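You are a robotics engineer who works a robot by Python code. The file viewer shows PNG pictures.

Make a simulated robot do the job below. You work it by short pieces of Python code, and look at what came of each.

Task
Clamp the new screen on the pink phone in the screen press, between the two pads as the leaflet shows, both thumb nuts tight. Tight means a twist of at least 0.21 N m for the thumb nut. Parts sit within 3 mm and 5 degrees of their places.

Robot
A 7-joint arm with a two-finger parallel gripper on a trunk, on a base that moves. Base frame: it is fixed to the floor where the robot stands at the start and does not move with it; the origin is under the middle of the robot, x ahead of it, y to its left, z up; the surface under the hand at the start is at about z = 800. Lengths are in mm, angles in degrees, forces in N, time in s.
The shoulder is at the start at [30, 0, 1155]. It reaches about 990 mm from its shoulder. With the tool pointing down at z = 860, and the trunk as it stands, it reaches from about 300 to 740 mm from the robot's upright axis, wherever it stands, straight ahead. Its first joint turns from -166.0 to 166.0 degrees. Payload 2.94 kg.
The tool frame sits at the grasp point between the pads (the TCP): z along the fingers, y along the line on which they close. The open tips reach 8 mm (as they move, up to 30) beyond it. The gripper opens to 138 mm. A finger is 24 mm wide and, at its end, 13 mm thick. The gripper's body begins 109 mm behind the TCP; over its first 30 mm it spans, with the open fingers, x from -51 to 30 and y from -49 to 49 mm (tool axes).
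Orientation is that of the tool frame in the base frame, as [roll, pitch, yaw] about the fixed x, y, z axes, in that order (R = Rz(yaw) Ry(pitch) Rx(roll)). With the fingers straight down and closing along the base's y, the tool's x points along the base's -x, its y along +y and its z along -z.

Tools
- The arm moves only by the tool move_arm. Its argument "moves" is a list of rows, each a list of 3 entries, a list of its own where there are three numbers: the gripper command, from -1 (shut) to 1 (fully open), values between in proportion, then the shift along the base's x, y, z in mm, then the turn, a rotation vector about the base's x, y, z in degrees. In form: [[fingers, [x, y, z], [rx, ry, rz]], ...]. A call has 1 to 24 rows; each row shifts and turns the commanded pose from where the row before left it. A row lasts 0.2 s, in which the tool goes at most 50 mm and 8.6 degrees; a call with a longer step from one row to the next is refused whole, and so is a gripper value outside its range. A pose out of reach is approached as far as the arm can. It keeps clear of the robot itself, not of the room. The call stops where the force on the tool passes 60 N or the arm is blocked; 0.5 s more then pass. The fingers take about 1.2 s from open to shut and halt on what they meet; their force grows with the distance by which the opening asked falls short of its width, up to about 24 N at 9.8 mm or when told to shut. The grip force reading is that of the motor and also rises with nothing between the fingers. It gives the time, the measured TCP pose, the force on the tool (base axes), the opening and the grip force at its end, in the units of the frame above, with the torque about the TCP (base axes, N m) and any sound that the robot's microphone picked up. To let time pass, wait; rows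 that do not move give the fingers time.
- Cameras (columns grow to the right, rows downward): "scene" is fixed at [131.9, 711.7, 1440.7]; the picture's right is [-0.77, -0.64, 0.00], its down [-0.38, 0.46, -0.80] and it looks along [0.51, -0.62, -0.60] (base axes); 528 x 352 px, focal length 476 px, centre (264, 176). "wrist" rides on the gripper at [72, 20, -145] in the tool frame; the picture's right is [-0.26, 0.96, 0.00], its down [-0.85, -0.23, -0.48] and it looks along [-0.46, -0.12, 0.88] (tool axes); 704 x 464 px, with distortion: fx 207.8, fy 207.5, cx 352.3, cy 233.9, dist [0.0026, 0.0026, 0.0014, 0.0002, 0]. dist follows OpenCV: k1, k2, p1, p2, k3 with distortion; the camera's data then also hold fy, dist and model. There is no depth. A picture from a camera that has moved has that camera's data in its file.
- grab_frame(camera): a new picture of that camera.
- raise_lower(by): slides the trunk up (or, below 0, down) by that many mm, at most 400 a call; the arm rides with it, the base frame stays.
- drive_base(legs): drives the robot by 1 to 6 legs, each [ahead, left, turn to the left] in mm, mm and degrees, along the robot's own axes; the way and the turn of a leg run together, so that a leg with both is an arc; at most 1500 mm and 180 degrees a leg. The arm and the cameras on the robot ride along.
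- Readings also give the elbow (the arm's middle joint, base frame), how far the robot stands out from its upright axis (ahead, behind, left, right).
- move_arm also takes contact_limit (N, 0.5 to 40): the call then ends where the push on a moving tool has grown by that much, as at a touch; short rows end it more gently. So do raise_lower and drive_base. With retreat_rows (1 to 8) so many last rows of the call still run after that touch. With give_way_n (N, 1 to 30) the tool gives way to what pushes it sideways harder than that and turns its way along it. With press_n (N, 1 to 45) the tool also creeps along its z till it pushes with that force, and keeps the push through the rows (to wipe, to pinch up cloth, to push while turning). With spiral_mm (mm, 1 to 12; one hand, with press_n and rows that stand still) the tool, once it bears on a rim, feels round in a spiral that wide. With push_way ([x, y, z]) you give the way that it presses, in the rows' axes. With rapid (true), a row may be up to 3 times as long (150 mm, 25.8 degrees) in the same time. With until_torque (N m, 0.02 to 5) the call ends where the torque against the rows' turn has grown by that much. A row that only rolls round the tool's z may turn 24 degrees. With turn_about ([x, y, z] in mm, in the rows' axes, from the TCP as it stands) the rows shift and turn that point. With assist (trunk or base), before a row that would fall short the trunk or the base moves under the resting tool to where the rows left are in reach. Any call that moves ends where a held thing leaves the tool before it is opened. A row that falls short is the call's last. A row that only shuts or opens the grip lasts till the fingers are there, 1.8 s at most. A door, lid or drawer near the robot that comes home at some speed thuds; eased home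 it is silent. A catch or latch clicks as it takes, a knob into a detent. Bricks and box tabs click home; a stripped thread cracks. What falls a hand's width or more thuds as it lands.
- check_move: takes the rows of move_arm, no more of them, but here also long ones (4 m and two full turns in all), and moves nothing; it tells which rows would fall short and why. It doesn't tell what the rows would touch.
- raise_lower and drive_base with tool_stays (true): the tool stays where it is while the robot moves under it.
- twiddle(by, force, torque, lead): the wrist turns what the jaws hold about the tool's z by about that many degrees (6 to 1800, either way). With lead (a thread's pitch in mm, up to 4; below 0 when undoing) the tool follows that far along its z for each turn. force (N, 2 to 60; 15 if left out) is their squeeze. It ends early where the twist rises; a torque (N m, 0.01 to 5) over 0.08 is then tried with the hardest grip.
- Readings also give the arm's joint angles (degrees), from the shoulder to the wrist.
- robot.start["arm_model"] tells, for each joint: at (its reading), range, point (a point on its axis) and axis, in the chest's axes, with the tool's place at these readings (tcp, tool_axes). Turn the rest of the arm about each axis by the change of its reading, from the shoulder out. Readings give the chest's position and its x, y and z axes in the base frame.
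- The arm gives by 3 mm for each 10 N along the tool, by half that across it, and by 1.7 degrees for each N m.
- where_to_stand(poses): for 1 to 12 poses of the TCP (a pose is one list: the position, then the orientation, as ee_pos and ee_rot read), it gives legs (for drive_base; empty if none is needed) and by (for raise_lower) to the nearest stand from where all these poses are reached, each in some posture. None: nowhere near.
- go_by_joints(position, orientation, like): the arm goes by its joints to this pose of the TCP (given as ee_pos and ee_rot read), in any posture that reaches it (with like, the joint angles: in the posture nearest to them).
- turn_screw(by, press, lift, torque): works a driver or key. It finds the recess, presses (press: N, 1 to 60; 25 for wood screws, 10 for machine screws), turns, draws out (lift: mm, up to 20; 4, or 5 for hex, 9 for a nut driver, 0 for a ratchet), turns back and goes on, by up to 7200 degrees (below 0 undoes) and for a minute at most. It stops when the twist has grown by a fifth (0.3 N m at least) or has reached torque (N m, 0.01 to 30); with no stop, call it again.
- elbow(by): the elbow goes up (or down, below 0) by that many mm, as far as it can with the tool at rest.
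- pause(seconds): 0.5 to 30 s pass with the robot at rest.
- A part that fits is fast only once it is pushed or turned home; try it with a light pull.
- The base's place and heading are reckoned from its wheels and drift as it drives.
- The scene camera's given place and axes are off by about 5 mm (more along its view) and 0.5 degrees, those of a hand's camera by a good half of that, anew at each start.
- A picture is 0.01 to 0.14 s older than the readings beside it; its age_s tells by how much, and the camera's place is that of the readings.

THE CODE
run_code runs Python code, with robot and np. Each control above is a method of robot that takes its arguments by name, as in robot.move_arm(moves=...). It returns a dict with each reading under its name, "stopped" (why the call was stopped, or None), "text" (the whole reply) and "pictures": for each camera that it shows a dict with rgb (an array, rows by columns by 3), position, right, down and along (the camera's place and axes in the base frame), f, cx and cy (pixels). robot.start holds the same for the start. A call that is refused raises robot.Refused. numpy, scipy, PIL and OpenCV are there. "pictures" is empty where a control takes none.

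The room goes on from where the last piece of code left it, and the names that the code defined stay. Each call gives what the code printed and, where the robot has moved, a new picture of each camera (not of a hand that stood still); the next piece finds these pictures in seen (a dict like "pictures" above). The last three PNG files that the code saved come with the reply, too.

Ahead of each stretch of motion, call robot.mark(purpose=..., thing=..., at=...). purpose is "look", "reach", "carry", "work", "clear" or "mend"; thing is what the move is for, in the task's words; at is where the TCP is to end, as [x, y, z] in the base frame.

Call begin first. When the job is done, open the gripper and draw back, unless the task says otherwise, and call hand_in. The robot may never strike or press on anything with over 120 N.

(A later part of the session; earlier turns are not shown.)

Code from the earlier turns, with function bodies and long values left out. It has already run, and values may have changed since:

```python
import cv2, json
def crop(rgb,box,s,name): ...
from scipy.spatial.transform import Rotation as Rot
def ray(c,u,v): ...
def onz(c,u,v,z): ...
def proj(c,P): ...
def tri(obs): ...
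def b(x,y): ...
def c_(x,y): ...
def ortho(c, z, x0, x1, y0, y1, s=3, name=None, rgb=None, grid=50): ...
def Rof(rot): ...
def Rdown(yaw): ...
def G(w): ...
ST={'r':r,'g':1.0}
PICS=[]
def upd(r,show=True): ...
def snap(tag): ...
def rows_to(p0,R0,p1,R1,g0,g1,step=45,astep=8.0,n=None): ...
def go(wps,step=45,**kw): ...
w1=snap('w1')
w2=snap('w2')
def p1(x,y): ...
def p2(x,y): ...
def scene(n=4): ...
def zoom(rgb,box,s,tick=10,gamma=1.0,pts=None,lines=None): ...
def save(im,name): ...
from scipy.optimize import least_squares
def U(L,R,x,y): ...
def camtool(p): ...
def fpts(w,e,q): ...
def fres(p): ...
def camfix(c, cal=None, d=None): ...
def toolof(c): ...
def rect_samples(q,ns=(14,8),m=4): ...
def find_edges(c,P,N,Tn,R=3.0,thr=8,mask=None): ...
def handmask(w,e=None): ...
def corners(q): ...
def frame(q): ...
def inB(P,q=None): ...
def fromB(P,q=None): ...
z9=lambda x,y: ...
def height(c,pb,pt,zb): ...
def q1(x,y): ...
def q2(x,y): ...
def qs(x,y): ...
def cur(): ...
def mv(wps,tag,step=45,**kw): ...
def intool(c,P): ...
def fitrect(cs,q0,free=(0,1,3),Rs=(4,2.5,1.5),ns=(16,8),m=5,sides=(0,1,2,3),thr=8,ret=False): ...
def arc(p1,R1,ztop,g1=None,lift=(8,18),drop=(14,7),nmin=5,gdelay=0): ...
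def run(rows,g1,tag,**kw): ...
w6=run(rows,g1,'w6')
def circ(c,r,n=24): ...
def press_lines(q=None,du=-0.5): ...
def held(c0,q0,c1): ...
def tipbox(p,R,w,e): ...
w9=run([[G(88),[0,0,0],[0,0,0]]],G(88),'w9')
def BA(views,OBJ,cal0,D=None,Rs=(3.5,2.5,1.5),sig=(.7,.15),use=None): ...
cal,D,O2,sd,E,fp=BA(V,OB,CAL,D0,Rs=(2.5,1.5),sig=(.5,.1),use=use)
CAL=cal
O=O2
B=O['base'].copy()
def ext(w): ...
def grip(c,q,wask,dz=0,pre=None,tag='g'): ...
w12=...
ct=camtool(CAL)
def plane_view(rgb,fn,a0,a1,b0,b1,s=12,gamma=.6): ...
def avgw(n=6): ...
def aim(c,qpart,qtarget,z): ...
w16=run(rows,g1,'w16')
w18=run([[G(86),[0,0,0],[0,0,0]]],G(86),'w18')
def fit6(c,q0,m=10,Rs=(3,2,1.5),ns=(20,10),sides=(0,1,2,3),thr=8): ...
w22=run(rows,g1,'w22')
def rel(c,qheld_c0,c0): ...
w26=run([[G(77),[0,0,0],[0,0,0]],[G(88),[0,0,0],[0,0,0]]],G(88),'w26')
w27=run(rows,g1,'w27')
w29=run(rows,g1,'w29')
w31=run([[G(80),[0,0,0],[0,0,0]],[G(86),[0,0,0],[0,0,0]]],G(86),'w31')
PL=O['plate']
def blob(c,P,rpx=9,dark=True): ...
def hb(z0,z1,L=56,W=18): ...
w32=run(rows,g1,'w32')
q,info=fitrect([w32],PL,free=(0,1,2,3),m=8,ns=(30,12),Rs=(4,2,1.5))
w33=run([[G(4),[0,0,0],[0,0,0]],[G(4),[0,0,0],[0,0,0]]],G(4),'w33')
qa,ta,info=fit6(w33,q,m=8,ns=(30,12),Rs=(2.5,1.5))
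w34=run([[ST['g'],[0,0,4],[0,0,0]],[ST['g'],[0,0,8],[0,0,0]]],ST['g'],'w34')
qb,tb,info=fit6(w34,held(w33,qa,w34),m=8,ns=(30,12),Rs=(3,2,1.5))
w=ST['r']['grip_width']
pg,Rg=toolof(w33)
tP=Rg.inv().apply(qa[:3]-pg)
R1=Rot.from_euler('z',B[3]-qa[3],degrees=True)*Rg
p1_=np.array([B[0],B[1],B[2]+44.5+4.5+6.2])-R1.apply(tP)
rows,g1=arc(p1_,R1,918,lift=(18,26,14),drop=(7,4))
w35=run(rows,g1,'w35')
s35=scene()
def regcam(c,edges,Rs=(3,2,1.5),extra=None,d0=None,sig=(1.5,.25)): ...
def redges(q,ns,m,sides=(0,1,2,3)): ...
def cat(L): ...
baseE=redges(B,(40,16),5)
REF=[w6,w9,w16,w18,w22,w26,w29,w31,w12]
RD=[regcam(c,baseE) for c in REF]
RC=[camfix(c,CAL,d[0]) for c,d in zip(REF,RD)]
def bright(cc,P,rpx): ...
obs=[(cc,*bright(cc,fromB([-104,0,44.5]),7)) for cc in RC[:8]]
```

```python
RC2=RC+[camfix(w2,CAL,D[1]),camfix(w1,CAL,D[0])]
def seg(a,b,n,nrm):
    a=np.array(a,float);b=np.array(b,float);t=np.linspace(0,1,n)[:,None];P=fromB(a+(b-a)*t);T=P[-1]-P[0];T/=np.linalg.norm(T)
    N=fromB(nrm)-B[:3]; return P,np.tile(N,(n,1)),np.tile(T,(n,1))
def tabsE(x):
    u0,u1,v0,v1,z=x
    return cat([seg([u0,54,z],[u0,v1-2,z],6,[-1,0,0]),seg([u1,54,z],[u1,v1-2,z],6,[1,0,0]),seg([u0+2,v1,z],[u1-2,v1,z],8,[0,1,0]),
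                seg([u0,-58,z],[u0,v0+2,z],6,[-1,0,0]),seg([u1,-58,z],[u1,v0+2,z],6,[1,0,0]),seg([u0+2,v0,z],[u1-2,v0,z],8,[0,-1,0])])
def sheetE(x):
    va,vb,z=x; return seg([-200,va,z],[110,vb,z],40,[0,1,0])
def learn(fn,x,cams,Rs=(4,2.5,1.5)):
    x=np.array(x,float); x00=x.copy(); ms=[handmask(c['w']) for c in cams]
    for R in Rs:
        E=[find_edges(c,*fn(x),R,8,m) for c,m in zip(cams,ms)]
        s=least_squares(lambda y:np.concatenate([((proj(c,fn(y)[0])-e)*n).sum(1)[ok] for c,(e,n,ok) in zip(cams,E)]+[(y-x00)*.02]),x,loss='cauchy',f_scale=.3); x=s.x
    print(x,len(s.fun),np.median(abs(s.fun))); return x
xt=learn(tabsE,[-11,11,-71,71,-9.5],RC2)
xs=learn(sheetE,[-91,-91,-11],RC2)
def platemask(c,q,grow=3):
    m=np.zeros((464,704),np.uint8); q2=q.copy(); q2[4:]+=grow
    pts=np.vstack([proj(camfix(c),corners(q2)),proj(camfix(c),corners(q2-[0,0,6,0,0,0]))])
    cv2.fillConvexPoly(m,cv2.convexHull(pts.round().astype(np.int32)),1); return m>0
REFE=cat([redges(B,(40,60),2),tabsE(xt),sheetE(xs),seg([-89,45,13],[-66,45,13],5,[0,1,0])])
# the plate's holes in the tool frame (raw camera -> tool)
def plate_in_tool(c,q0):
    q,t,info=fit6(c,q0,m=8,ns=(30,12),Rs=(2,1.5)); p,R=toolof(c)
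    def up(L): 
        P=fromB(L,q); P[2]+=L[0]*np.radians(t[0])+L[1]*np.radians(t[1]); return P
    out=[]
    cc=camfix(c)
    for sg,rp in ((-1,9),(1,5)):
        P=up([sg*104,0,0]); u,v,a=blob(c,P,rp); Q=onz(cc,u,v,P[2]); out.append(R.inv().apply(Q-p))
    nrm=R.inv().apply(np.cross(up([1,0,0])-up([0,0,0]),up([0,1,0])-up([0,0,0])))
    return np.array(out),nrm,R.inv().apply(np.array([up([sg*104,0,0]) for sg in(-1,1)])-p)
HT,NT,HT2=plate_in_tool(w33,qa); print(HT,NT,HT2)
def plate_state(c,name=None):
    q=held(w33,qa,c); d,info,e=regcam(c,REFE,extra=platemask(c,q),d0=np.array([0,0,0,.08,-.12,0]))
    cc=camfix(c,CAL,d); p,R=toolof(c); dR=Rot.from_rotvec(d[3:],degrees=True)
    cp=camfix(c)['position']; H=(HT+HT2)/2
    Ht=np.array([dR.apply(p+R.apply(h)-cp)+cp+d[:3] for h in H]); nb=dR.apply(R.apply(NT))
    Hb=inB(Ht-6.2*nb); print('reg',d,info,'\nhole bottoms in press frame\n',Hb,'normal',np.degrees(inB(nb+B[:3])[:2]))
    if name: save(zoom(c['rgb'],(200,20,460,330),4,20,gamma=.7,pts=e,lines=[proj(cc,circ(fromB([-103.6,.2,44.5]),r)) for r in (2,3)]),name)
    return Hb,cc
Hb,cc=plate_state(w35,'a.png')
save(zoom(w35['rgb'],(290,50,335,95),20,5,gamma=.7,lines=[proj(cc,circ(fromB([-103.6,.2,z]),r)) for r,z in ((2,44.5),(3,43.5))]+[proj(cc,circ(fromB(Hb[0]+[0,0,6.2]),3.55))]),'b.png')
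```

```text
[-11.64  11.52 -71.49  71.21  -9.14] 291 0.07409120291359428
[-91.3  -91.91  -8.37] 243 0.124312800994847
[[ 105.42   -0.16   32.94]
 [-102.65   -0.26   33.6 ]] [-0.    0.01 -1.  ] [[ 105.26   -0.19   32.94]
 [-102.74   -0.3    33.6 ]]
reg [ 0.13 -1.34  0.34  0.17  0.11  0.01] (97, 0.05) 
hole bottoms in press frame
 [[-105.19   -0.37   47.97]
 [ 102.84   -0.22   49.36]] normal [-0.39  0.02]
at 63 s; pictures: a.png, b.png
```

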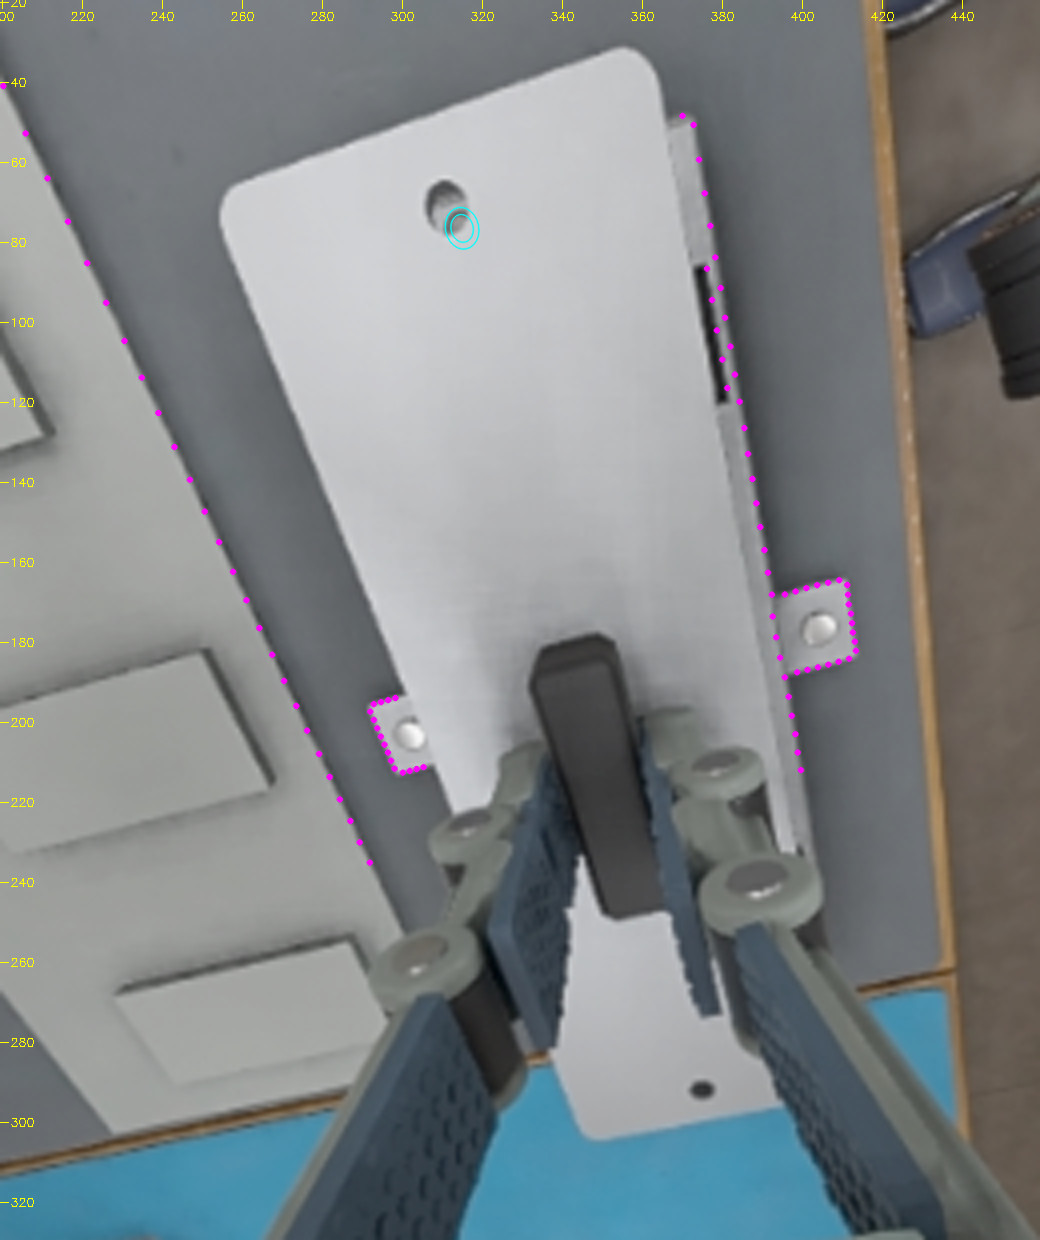

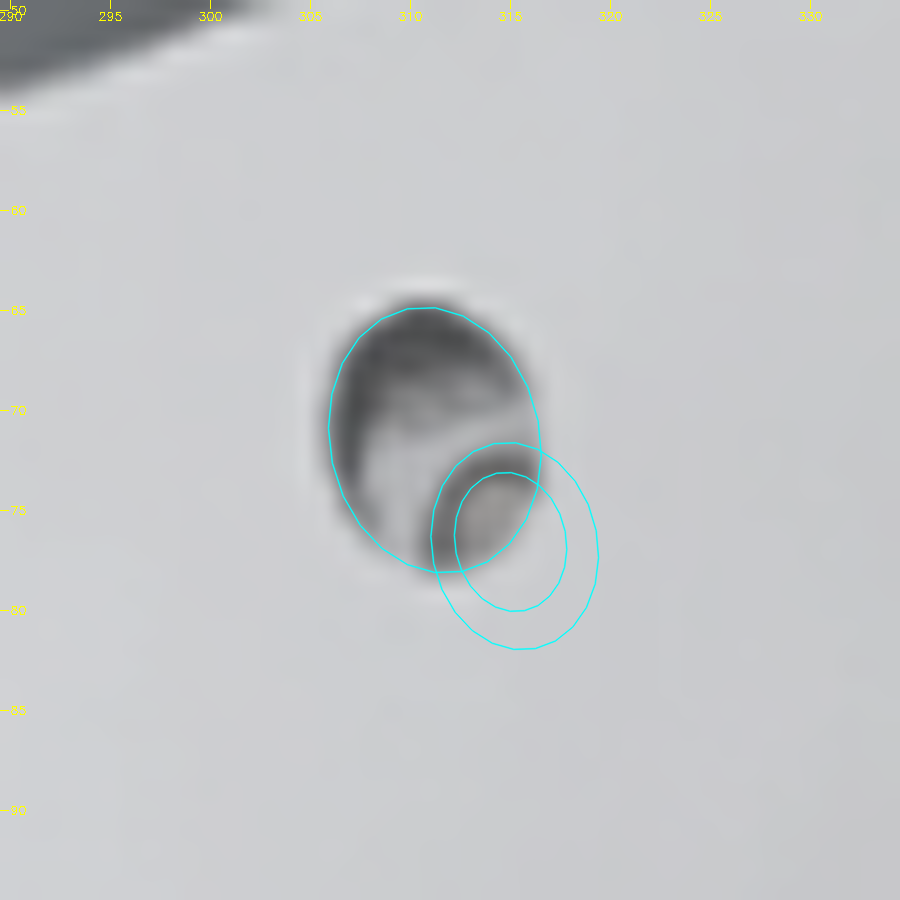

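```python
d=fromB([1.15,0.3,-1.8])-B[:3]
w36=run([[ST['g'],d.tolist(),[0,0,0]]],ST['g'],'w36'); w36['rgb']=avgw(4)
Hb,cc=plate_state(w36)
save(zoom(w36['rgb'],(290,50,335,95),20,5,gamma=.7,lines=[proj(cc,circ(fromB([-103.6,.2,z]),r)) for r,z in ((2,44.5),(3,43.5))]+[proj(cc,circ(fromB(Hb[0]+[0,0,z]),3.55)) for z in (0,6.2)]),'b.png')
```

```text
{'time_s': 63.3, 'stopped': None, 'ee_pos': [568.8, 339.6, 898.2], 'ee_rot': [179.9, 0.4, -99.3], 'wrist_force': [0.2, 0.8, -3.2], 'wrist_torque': [-0.01, 0.0, 0.0], 'grip_width': 18.1, 'grip_force': 23.6, 'joint angles': [2.2, 32.4, 25.1, 118.1, -23.1, 34.0, -41.6]}
w36 tool [569.04 339.14 898.41] [179.81   0.37 -99.3 ]
reg [-0.04 -0.93  0.18  0.17  0.07 -0.01] (93, 0.05) 
hole bottoms in press frame
 [[-104.05    0.73   46.23]
 [ 103.98    0.82   47.51]] normal [-0.35  0.02]
at 63 s; pictures: scene, wrist, b.png
```

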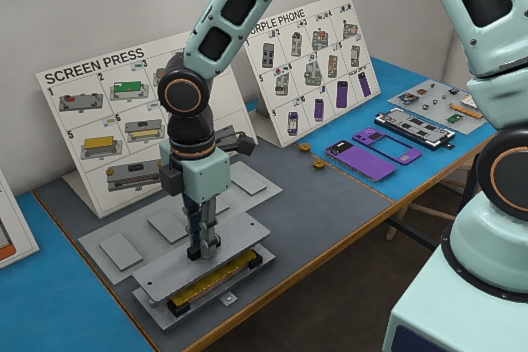

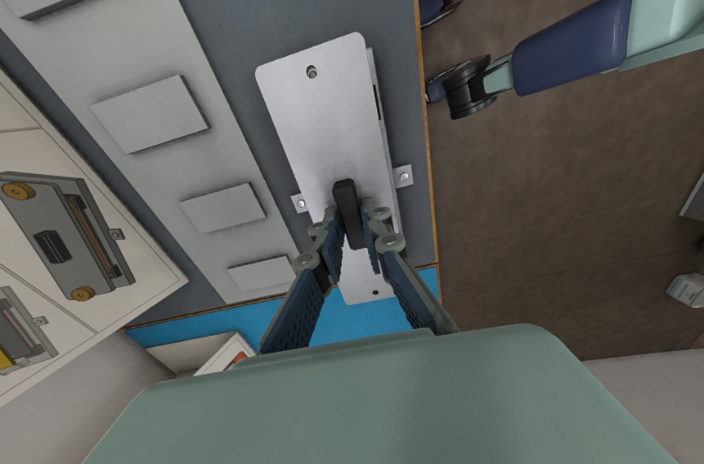

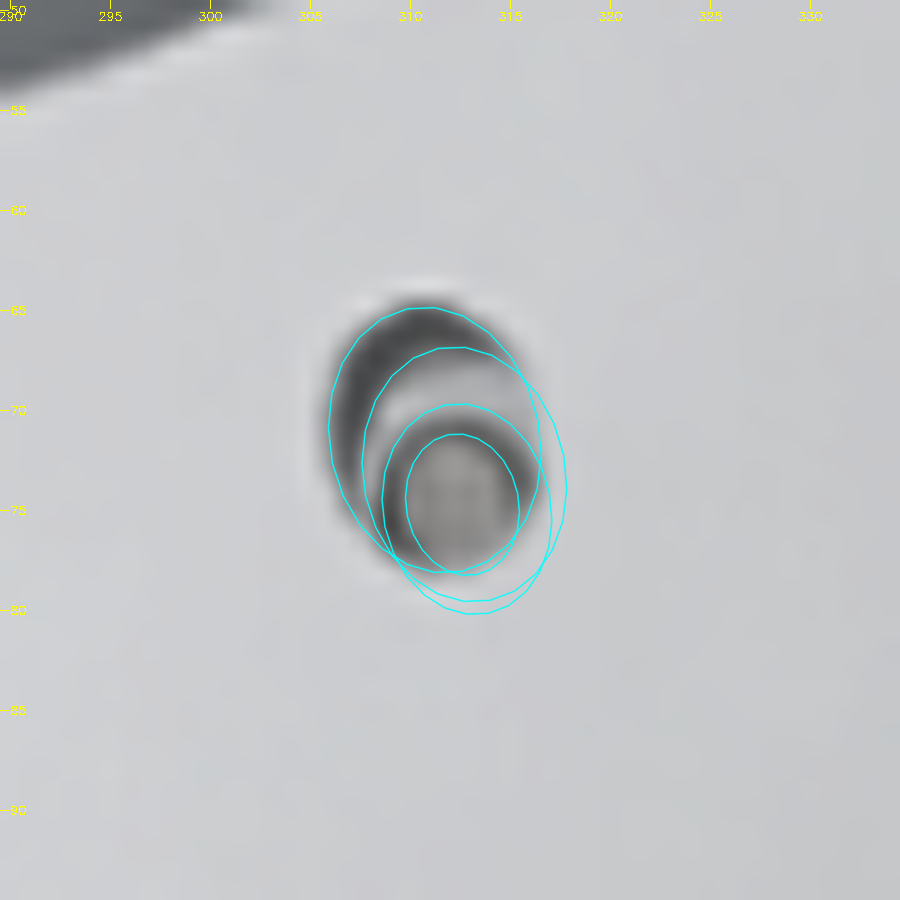

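```python
d=fromB([0.2,-0.15,-2])-B[:3]
rows=[[ST['g'],d.tolist(),[0,0,0]]]+[[ST['g'],[0,0,-2.5],[0,0,0]]]*2+[[ST['g'],[0,0,-5],[0,0,0]]]*4+[[ST['g'],[0,0,-2.5],[0,0,0]]]*2
w37=run(rows,ST['g'],'w37',contact_limit=8); w37['rgb']=avgw(3)
Hb,cc=plate_state(w37)
print(fit6(w37,held(w33,qa,w37),m=8,ns=(30,12),Rs=(3,2,1.5)),held(w33,qa,w37))
save(zoom(w37['rgb'],(220,20,460,330),4,20,gamma=.7),'a.png')
```

```text
{'time_s': 65.7, 'stopped': "stopped in row 9: the force on the tool changed by as much as was asked; the commanded pose now lies on the row's line, as far along as the tool got", 'ee_pos': [569.0, 339.7, 871.1], 'ee_rot': [179.8, 0.4, -99.3], 'wrist_force': [-0.2, -0.5, -2.0], 'wrist_torque': [-0.05, 0.02, -0.01], 'grip_width': 18.1, 'grip_force': 24.0, 'joint angles': [0.2, 35.9, 22.6, 118.0, -25.4, 30.7, -39.8]}
w37 tool [569.21 340.3  871.11] [179.74   0.39 -99.32]
time_s: 65.7
ee_pos: [569.0, 339.7, 871.1]
ee_rot: [179.8, 0.4, -99.3]
wrist_force: [-0.2, -0.5, -2.0]
wrist_torque: [-0.05, 0.02, -0.01]
grip_width: 18.1
grip_force: 24.0
joint angles: [0.2, 35.9, 22.6, 118.0, -25.4, 30.7, -39.8]
elbow: [404.2, 212.3, 1429.7]
joints allow a turn about the tool's z of: [290.0, -170.0]
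trunk travel left (down, up): [-375.0, 79.0]
robot x, y, heading: [136.7, 197.4, 0.3]
stands out: [486.0, 283.0, 283.0, 283.0]
chest position: [139.0, 199.0, 1153.9]
chest axes: [[1.0, 0.0042, -0.0001], [-0.0042, 1.0, -0.0001], [0.0001, 0.0001, 1.0]]
stopped in row 9: the force on the tool changed by as much as was asked; the commanded pose now lies on the row's line, as far along as the tool got
reg [ 0.13 -2.31  0.64  0.09  0.03  0.02] (123, 0.07) 
hole bottoms in press frame
 [[-104.42    0.32   19.4 ]
 [ 103.61    0.4    20.48]] normal [-0.3  -0.01]
(array([569.24, 339.04, 837.72,  80.61, 231.91,  75.91]), array([0.26, 0.47]), (43, 0.07)) [569.13 339.27 837.83  80.65 231.91  75.91]
at 66 s; pictures: scene, wrist, a.png
```

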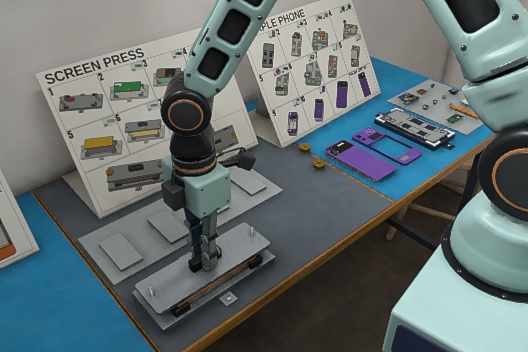

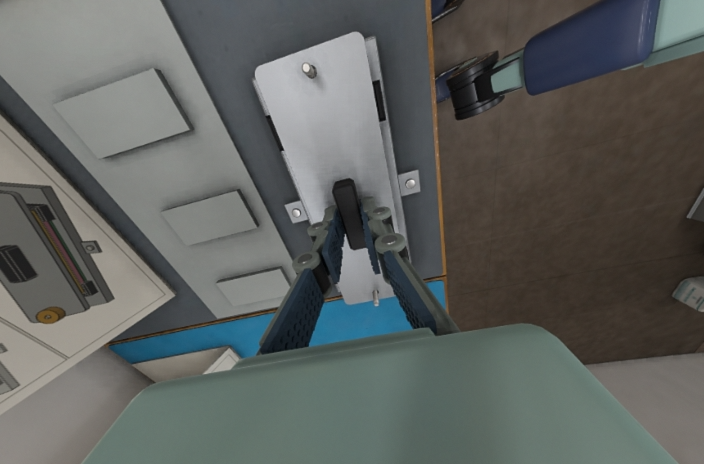

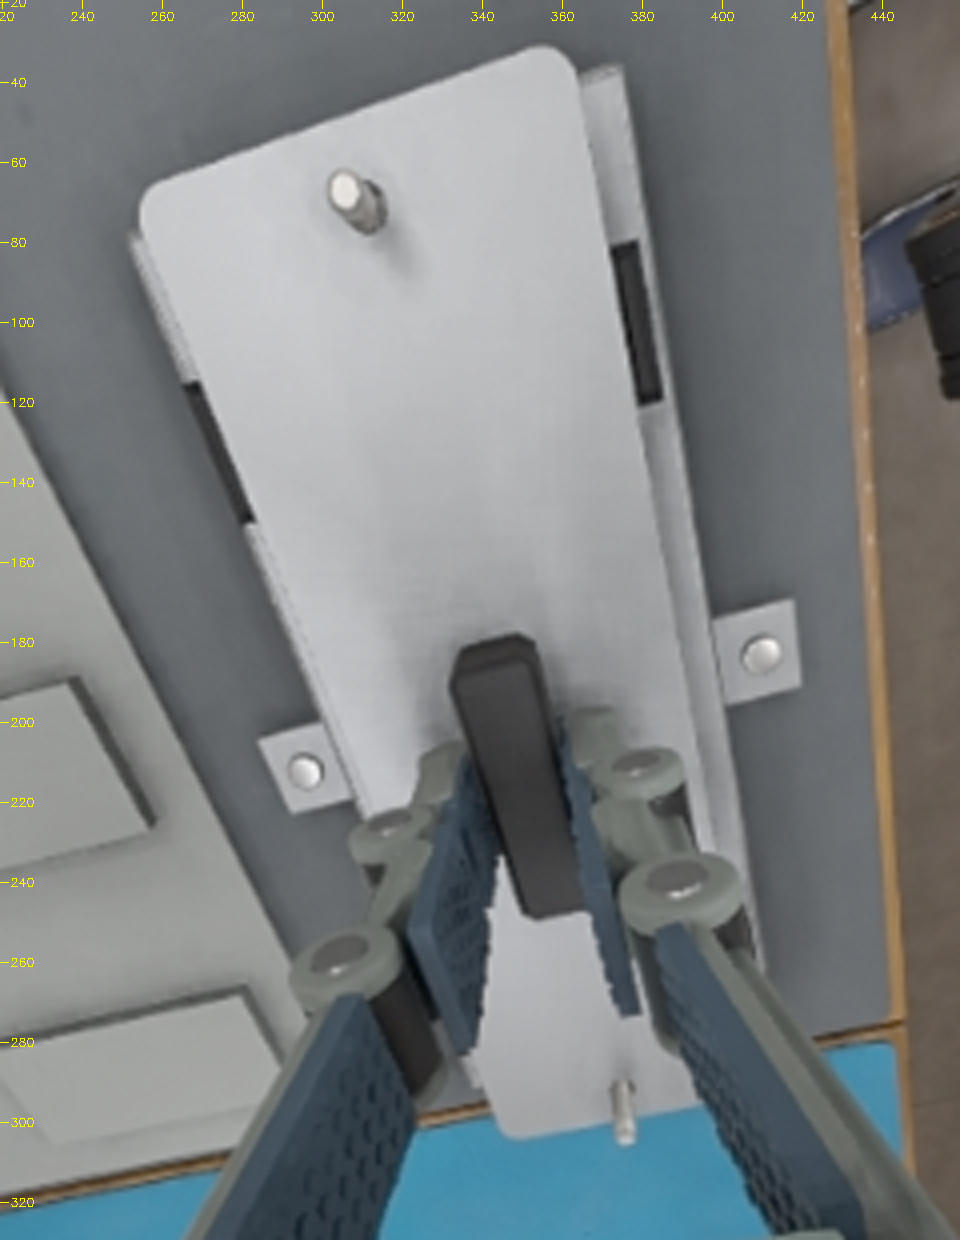

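```python
robot.mark(purpose="clear",thing="top plate of the screen press",at=[569,339,871])
w38=run([[G(42),[0,0,0],[0,0,0]]],G(42),'w38'); w38['rgb']=avgw(3)
q0=held(w33,qa,w38); d,info,e=regcam(w38,REFE,extra=platemask(w38,q0),d0=np.array([0,0,0,.08,-.12,0]))
c_reg=camfix(w38,np.zeros(6),None); 
q1_,t1,i1=fit6(w38,q0,m=8,ns=(30,12),Rs=(3,2,1.5)); cp=camfix(w38)['position']
Pc=Rot.from_rotvec(d[3:],degrees=True).apply(q1_[:3]-cp)+cp+d[:3]; print('plate top',inB(Pc),q1_[3]+d[5]-B[3],t1,d,i1)
a=zoom(w32['rgb'],(115,20,205,100),9,10,gamma=.7); b_=zoom(w34['rgb'],(0,0,90,80),9,10,gamma=.7)
c2=zoom(w27['rgb'],(100,155,190,235),9,10,gamma=.7); d2=zoom(w27['rgb'],(130,225,220,305),9,10,gamma=.7)
save(np.vstack([np.hstack([a,b_]),np.hstack([c2,d2])]),'a.png')
s38=scene(); save(zoom(s38['rgb'],(125,200,285,335),9,10,gamma=.7),'c.png')
```

```text
{'time_s': 66.3, 'stopped': None, 'ee_pos': [568.2, 340.5, 871.7], 'ee_rot': [-179.9, 0.0, -99.3], 'wrist_force': [-0.4, 0.0, 0.0], 'wrist_torque': [0.03, 0.02, -0.01], 'grip_width': 41.8, 'grip_force': 0.0, 'joint angles': [-0.4, 35.8, 22.3, 118.1, -25.7, 30.6, -39.2]}
w38 tool [568.05 339.36 871.13] [-179.93    0.08  -99.35]
plate top [-0.58  0.24 25.5 ] -0.022928701995382994 [0.16 0.11] [ 0.97 -0.72  0.47  0.14  0.07 -0.02] (50, 0.08)
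at 66 s; pictures: scene, wrist, a.png, c.png
```

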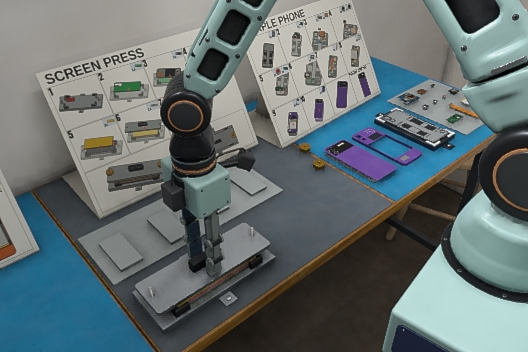

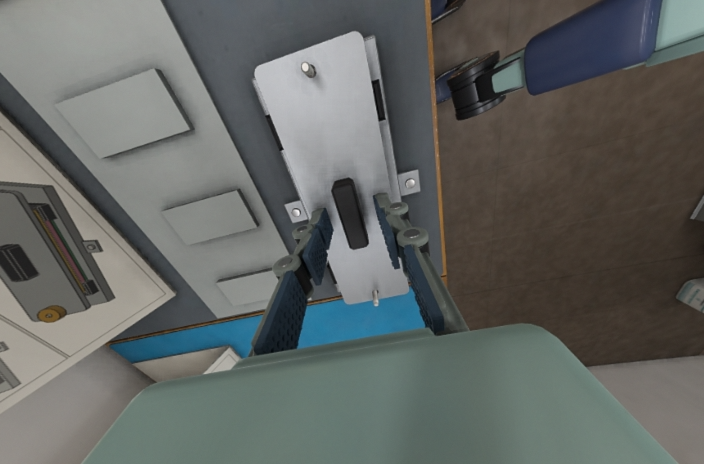

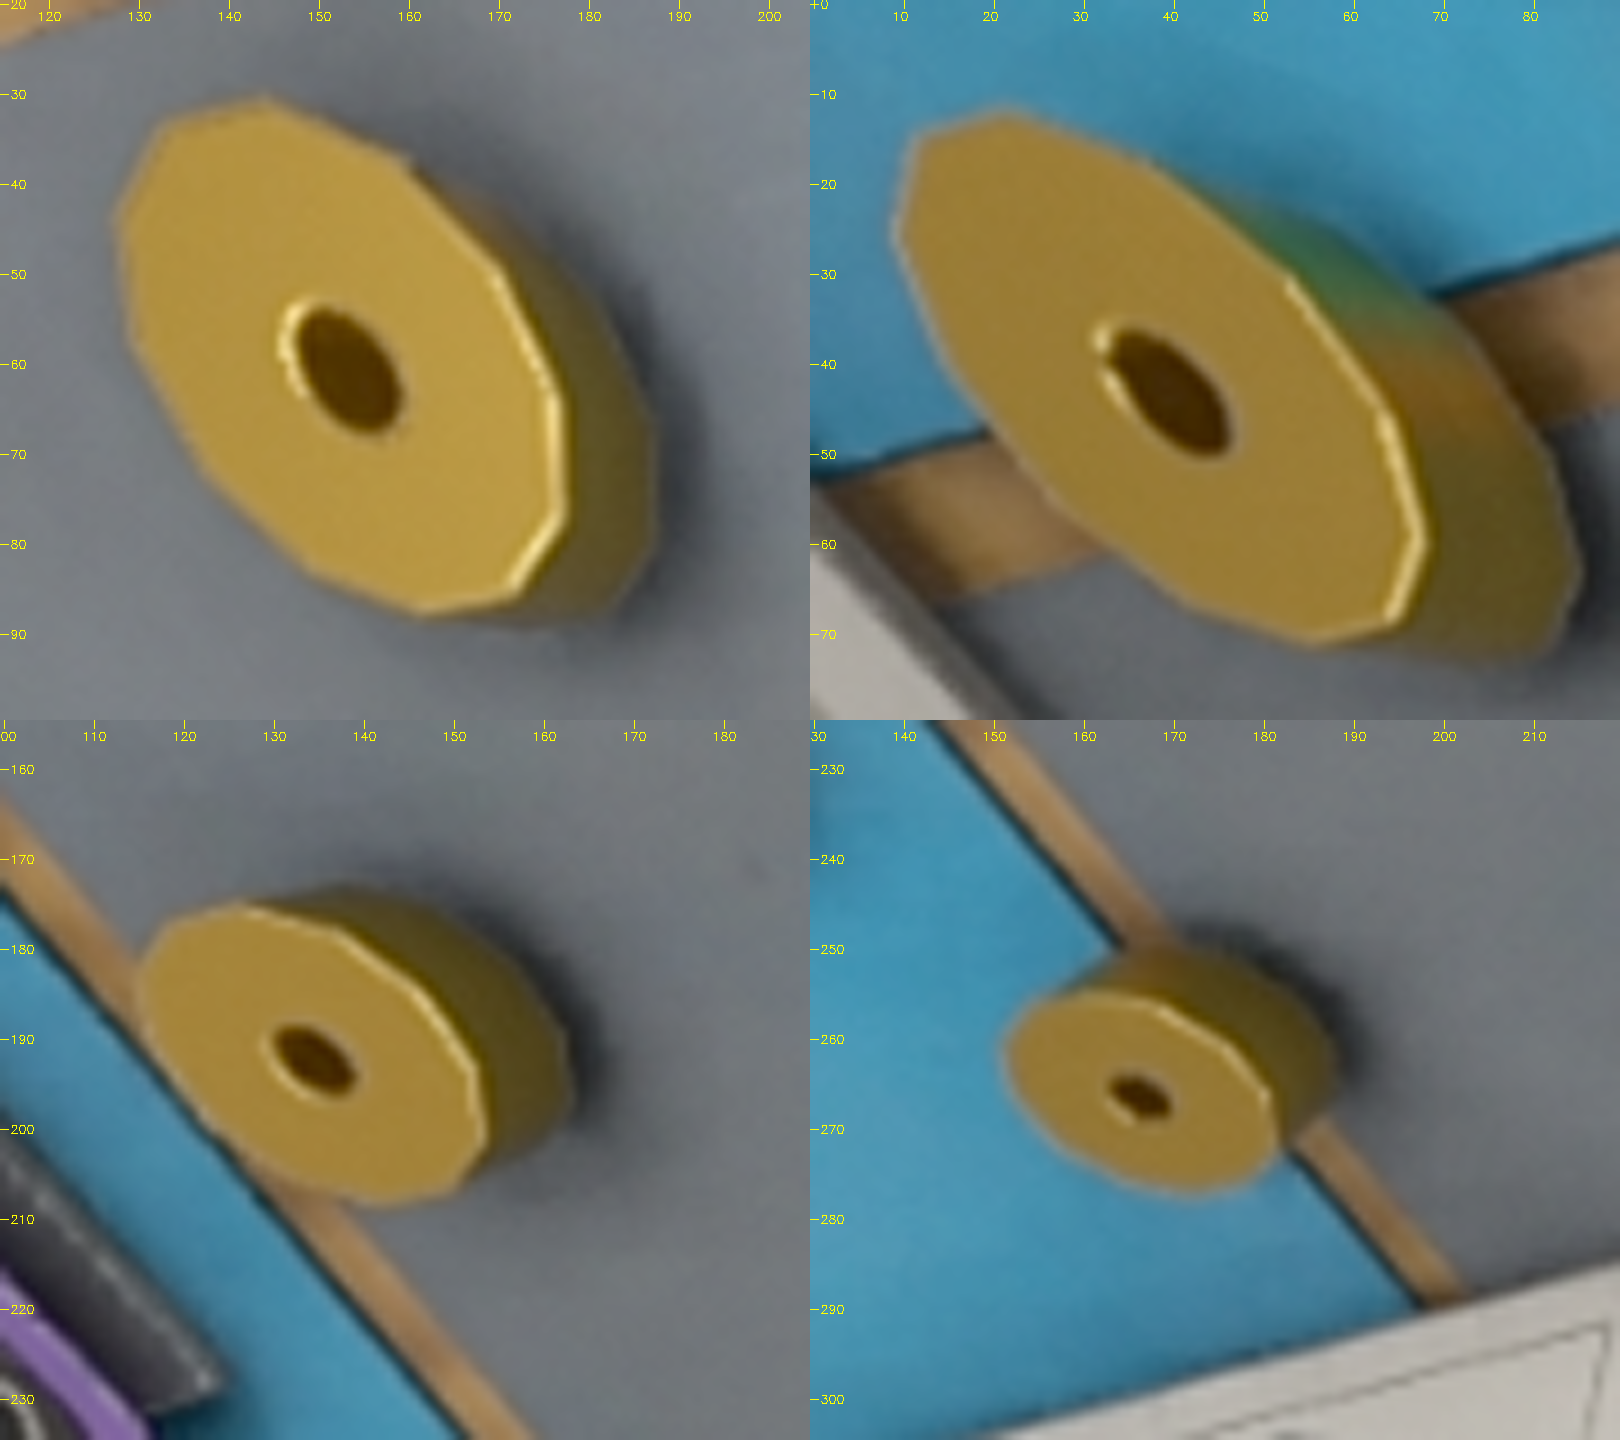

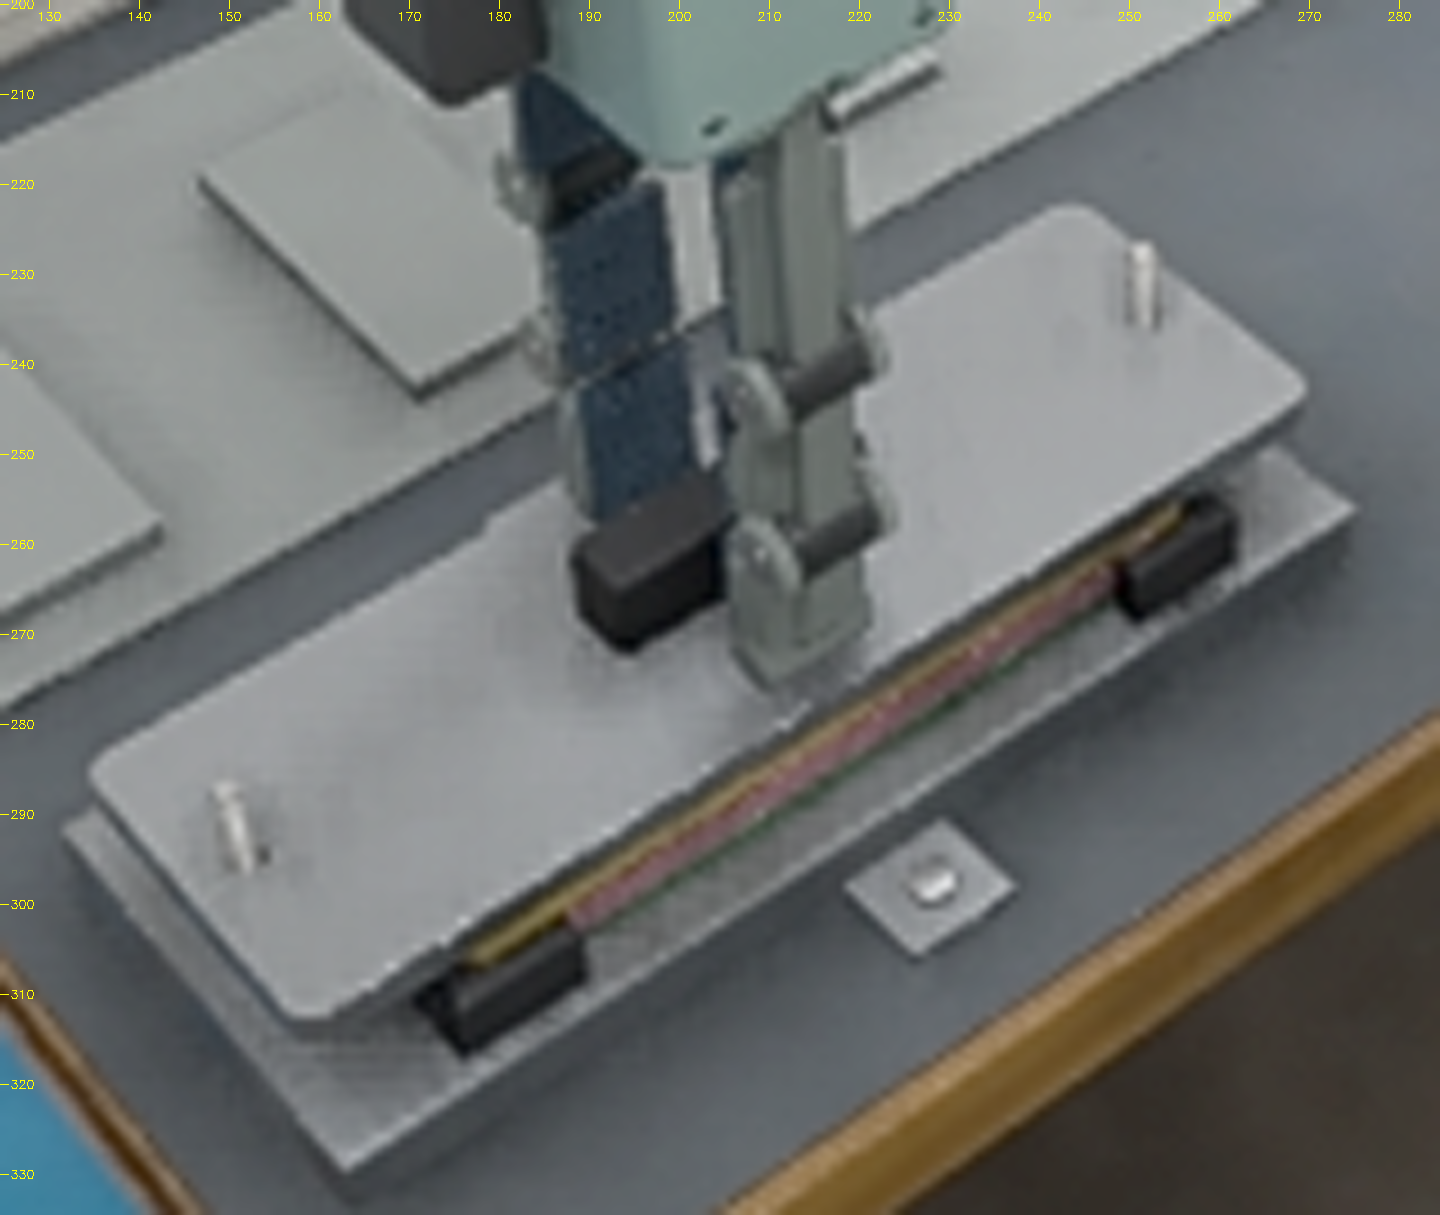

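```python
def off_to(c,qnom,**kw):
    q,info=fitrect([c],qnom,free=(0,1,2,3),**kw); return np.r_[qnom[:3]-q[:3],0,0,0]
c32=camfix(w32,CAL,off_to(w32,PL,m=8,ns=(30,12),Rs=(4,2,1.5)))
c27=camfix(w27,CAL,off_to(w27,O['yellow'],Rs=(3,2,1.5)))
c34=camfix(w34); c1=camfix(w1,CAL,D[0])
pA32=lambda x,y:(115+x/9-.5,20+y/9-.5); pB34=lambda x,y:((x-810)/9-.5,y/9-.5)
nA,e=tri([(c32,*pA32(349,371)),(c27,100+314/9-.5,155+341/9-.5),(c1,250+183/4-.5,110+390/4-.5)]); print('A',nA,e)
nB,e=tri([(c34,*pB34(1168,393)),(c27,130+330/9-.5,225+377/9-.5),(c1,250+167/4-.5,110+512/4-.5)]); print('B',nB,e)
def poly(c,pts,z):
    P=np.array([onz(c,*p,z) for p in pts]); m=P.mean(0); d=P-m; ang=np.arctan2(d[:,1],d[:,0])
    return m,np.linalg.norm(d,axis=1).mean()*2,np.degrees(np.angle(np.exp(12j*ang).mean()))/12
VA=[pA32(*p) for p in [(265,95),(163,120),(115,210),(130,340),(205,470),(310,572),(425,616),(515,592),(562,520),(560,400),(500,275),(405,157)]]
VB=[pB34(*p) for p in [(1010,104),(915,135),(893,235),(945,372),(1050,500),(1185,602),(1315,644),(1398,623),(1425,540),(1388,415),(1293,285),(1150,163)]]
print('A centre, across corners, vertex angle',poly(c32,VA,nA[2])); print('B',poly(c34,VB,nB[2]))
print(height(c32,pA32(562,520),pA32(655,535),nA[2]),height(c34,pB34(1425,540),pB34(1583,572),nB[2]))
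save(ortho(c1,810,480,760,-220,20,4,grid=20),'a.png')
```

```text
A [606.  -63.4 814.3] [0.2, 0.3, 0.5]
B [671.4 -98.5 816.3] [0.6, 0.4, 0.7]
A centre, across corners, vertex angle (array([606.09, -63.59, 814.3 ]), np.float64(27.911863195739397), np.float64(1.972595107883586))
B (array([672.11, -98.54, 816.3 ]), np.float64(27.672028553052115), np.float64(5.092798436656312))
(np.float64(-9.400000000018736), np.float64(0.848937942807734)) (np.float64(-9.90000000001828), np.float64(0.3723425145991822))
at 66 s; pictures: a.png
```

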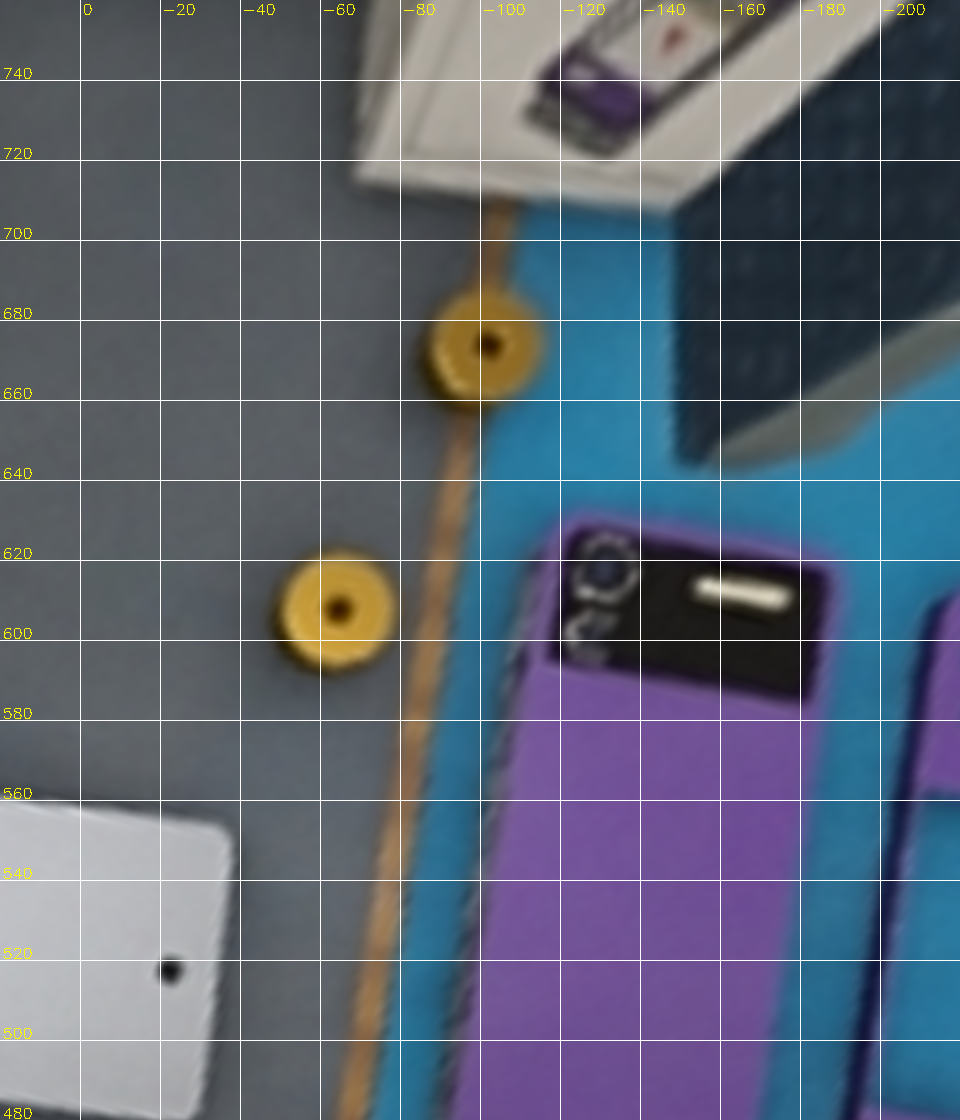

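```python
robot.mark(purpose="reach",thing="thumb nut",at=[606,-64,834])
rows,g1=arc([606,-64.3,834.3],-103,903,lift=(10,18),drop=(26,15,6))
print(len(rows))
w39=run(rows,g1,'w39'); w39['rgb']=avgw(4)
def gon(x,n=12,k=3):
    cx,cy,cz,a0,af=x; P=[];N=[];T=[]
    for i in range(n):
        a=np.radians(a0+360/n*i); nn=np.array([np.cos(a),np.sin(a),0]); tt=np.array([-nn[1],nn[0],0])
        for t in np.linspace(-1.6,1.6,k): P.append(np.array([cx,cy,cz])+nn*af/2+tt*t);N.append(nn);T.append(tt)
    return np.array(P),np.array(N),np.array(T)
def fitnut(cc,x0,free=(0,1,3,4),Rs=(3,2,1.2),hole=True,mask=True):
    x=np.array(x0,float); free=list(free); mk=None
    if mask:
        mk=np.zeros((464,704),np.uint8); w=cc['w']
        for sg in (-1,1):
            Bx=np.array([[a,sg*(w/2+y),z] for a in (-12.5,12.5) for y in (-.3,14) for z in (-40,22)])
            cv2.fillConvexPoly(mk,cv2.convexHull(proj(ct,Bx).round().astype(np.int32)),1)
        mk=mk>0
    for R in Rs:
        e,n,ok=find_edges(cc,*gon(x),R,6,mk)
        def res(y):
            x2=x.copy(); x2[free]=y; return np.r_[((proj(cc,gon(x2)[0])-e)*n).sum(1)[ok],(y-x[free])*.01]
        s=least_squares(res,x[free],loss='cauchy',f_scale=.3); x[free]=s.x
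    return x,(int(ok.sum()),round(float(np.median(abs(s.fun))),2)),e[ok]
def gonline(x):
    a=np.radians(x[3]+15+30*np.arange(13)); return np.c_[x[0]+x[4]/2/np.cos(np.pi/12)*np.cos(a),x[1]+x[4]/2/np.cos(np.pi/12)*np.sin(a),x[2]+0*a]
cc=camfix(w39)
for c_ in (c32,c27): print(fitnut(c_,[606,-63.5,814.4,17,27],mask=False)[:2])
xa,info,e=fitnut(cc,[606,-63.5,814.4,17,27],Rs=(4,3,2,1.2)); print(xa,info,intool(w39,xa[:3]))
save(zoom(w39['rgb'],(300,170,400,260),12,10,gamma=.7,pts=e,lines=[proj(cc,gonline(xa))]),'a.png')
```

```text
18
{'time_s': 70.3, 'stopped': None, 'ee_pos': [607.2, -63.1, 834.4], 'ee_rot': [179.6, 0.2, -102.8], 'wrist_force': [-0.4, 0.1, -0.4], 'wrist_torque': [0.0, -0.01, 0.0], 'grip_width': 41.8, 'grip_force': 0.0, 'joint angles': [45.7, 48.8, 19.5, 98.6, -24.5, 37.1, -89.4]}
w39 tool [606.71 -63.58 834.9 ] [ 179.65    0.09 -102.94]
(array([606.14, -63.54, 814.4 ,  17.85,  26.96]), (36, 0.09))
(array([606.33, -63.43, 814.4 ,  18.24,  27.19]), (34, 0.11))
[606.51 -62.37 814.4   17.32  26.18] (36, 0.05) [-1.1   0.34 20.5 ]
at 70 s; pictures: scene, wrist, a.png
```

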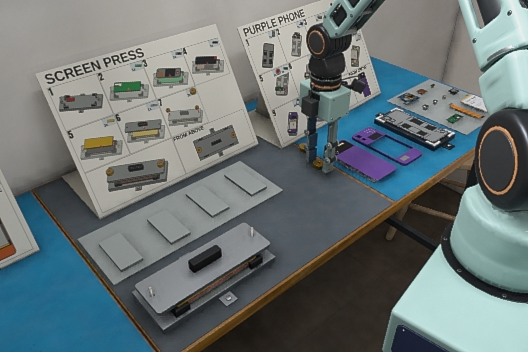

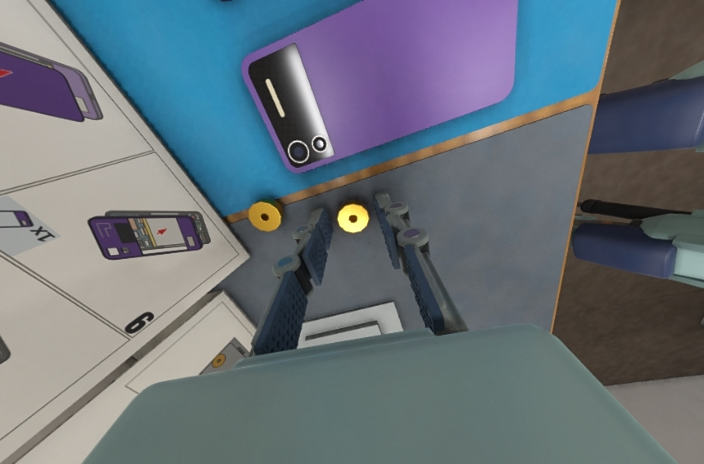

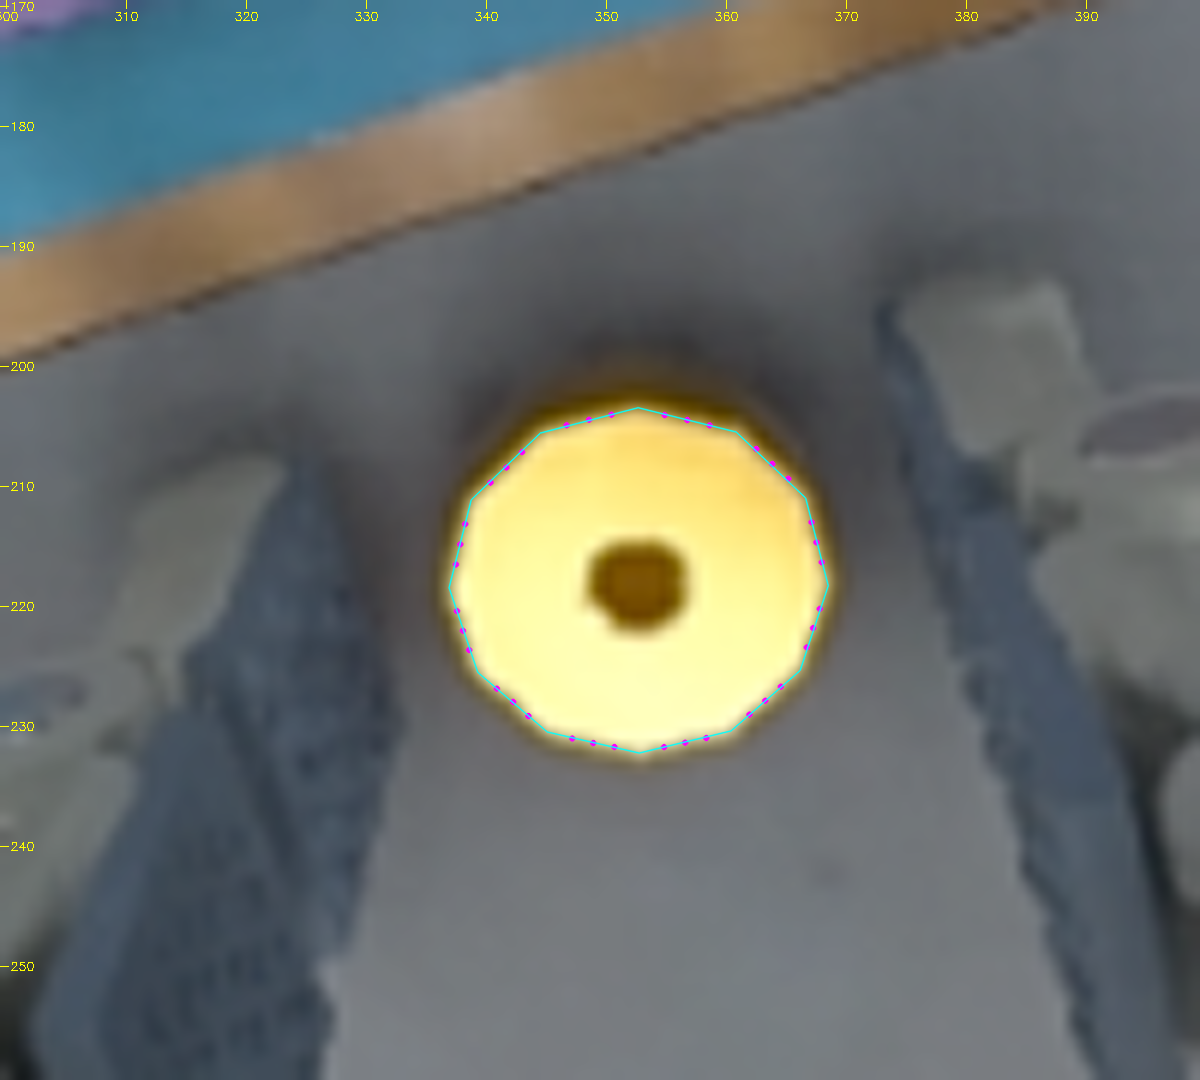

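```python
dd=np.array([Rof(c['ee_rot']).inv().apply(c['ee_pos']-toolof(c)[0]) for c in PICS]); print('reported TCP minus my tool frame',dd.mean(0),dd.std(0),len(dd))
p,R=cur(); d=R.apply([-0.9,0.1,0.9])
w40=run([[G(36),d.tolist(),[0,0,0]],[G(17),[0,0,0],[0,0,0]],[G(17),[0,0,0],[0,0,0]]],G(17),'w40'); w40['rgb']=avgw(4)
cc=camfix(w40); xa2,info,e=fitnut(cc,xa,Rs=(3,2,1.2)); print(xa2,info,intool(w40,xa2[:3]))
save(zoom(w40['rgb'],(300,170,400,260),12,10,gamma=.7,pts=e,lines=[proj(cc,gonline(xa2))]),'a.png')
```

```text
reported TCP minus my tool frame [-0.34  0.33  0.31] [0.98 0.78 0.85] 39
{'time_s': 71.2, 'stopped': None, 'ee_pos': [607.0, -64.0, 832.6], 'ee_rot': [179.6, 0.2, -102.8], 'wrist_force': [-0.5, -0.3, -0.8], 'wrist_torque': [0.02, -0.01, 0.0], 'grip_width': 26.5, 'grip_force': 22.7, 'joint angles': [45.6, 48.9, 19.4, 98.6, -24.6, 37.0, -89.3]}
w40 tool [606.59 -64.58 832.59] [ 179.66    0.09 -102.91]
[606.48 -63.88 814.4   17.48  25.99] (24, 0.02) [-0.63  0.16 18.2 ]
at 71 s; pictures: scene, wrist, a.png
```

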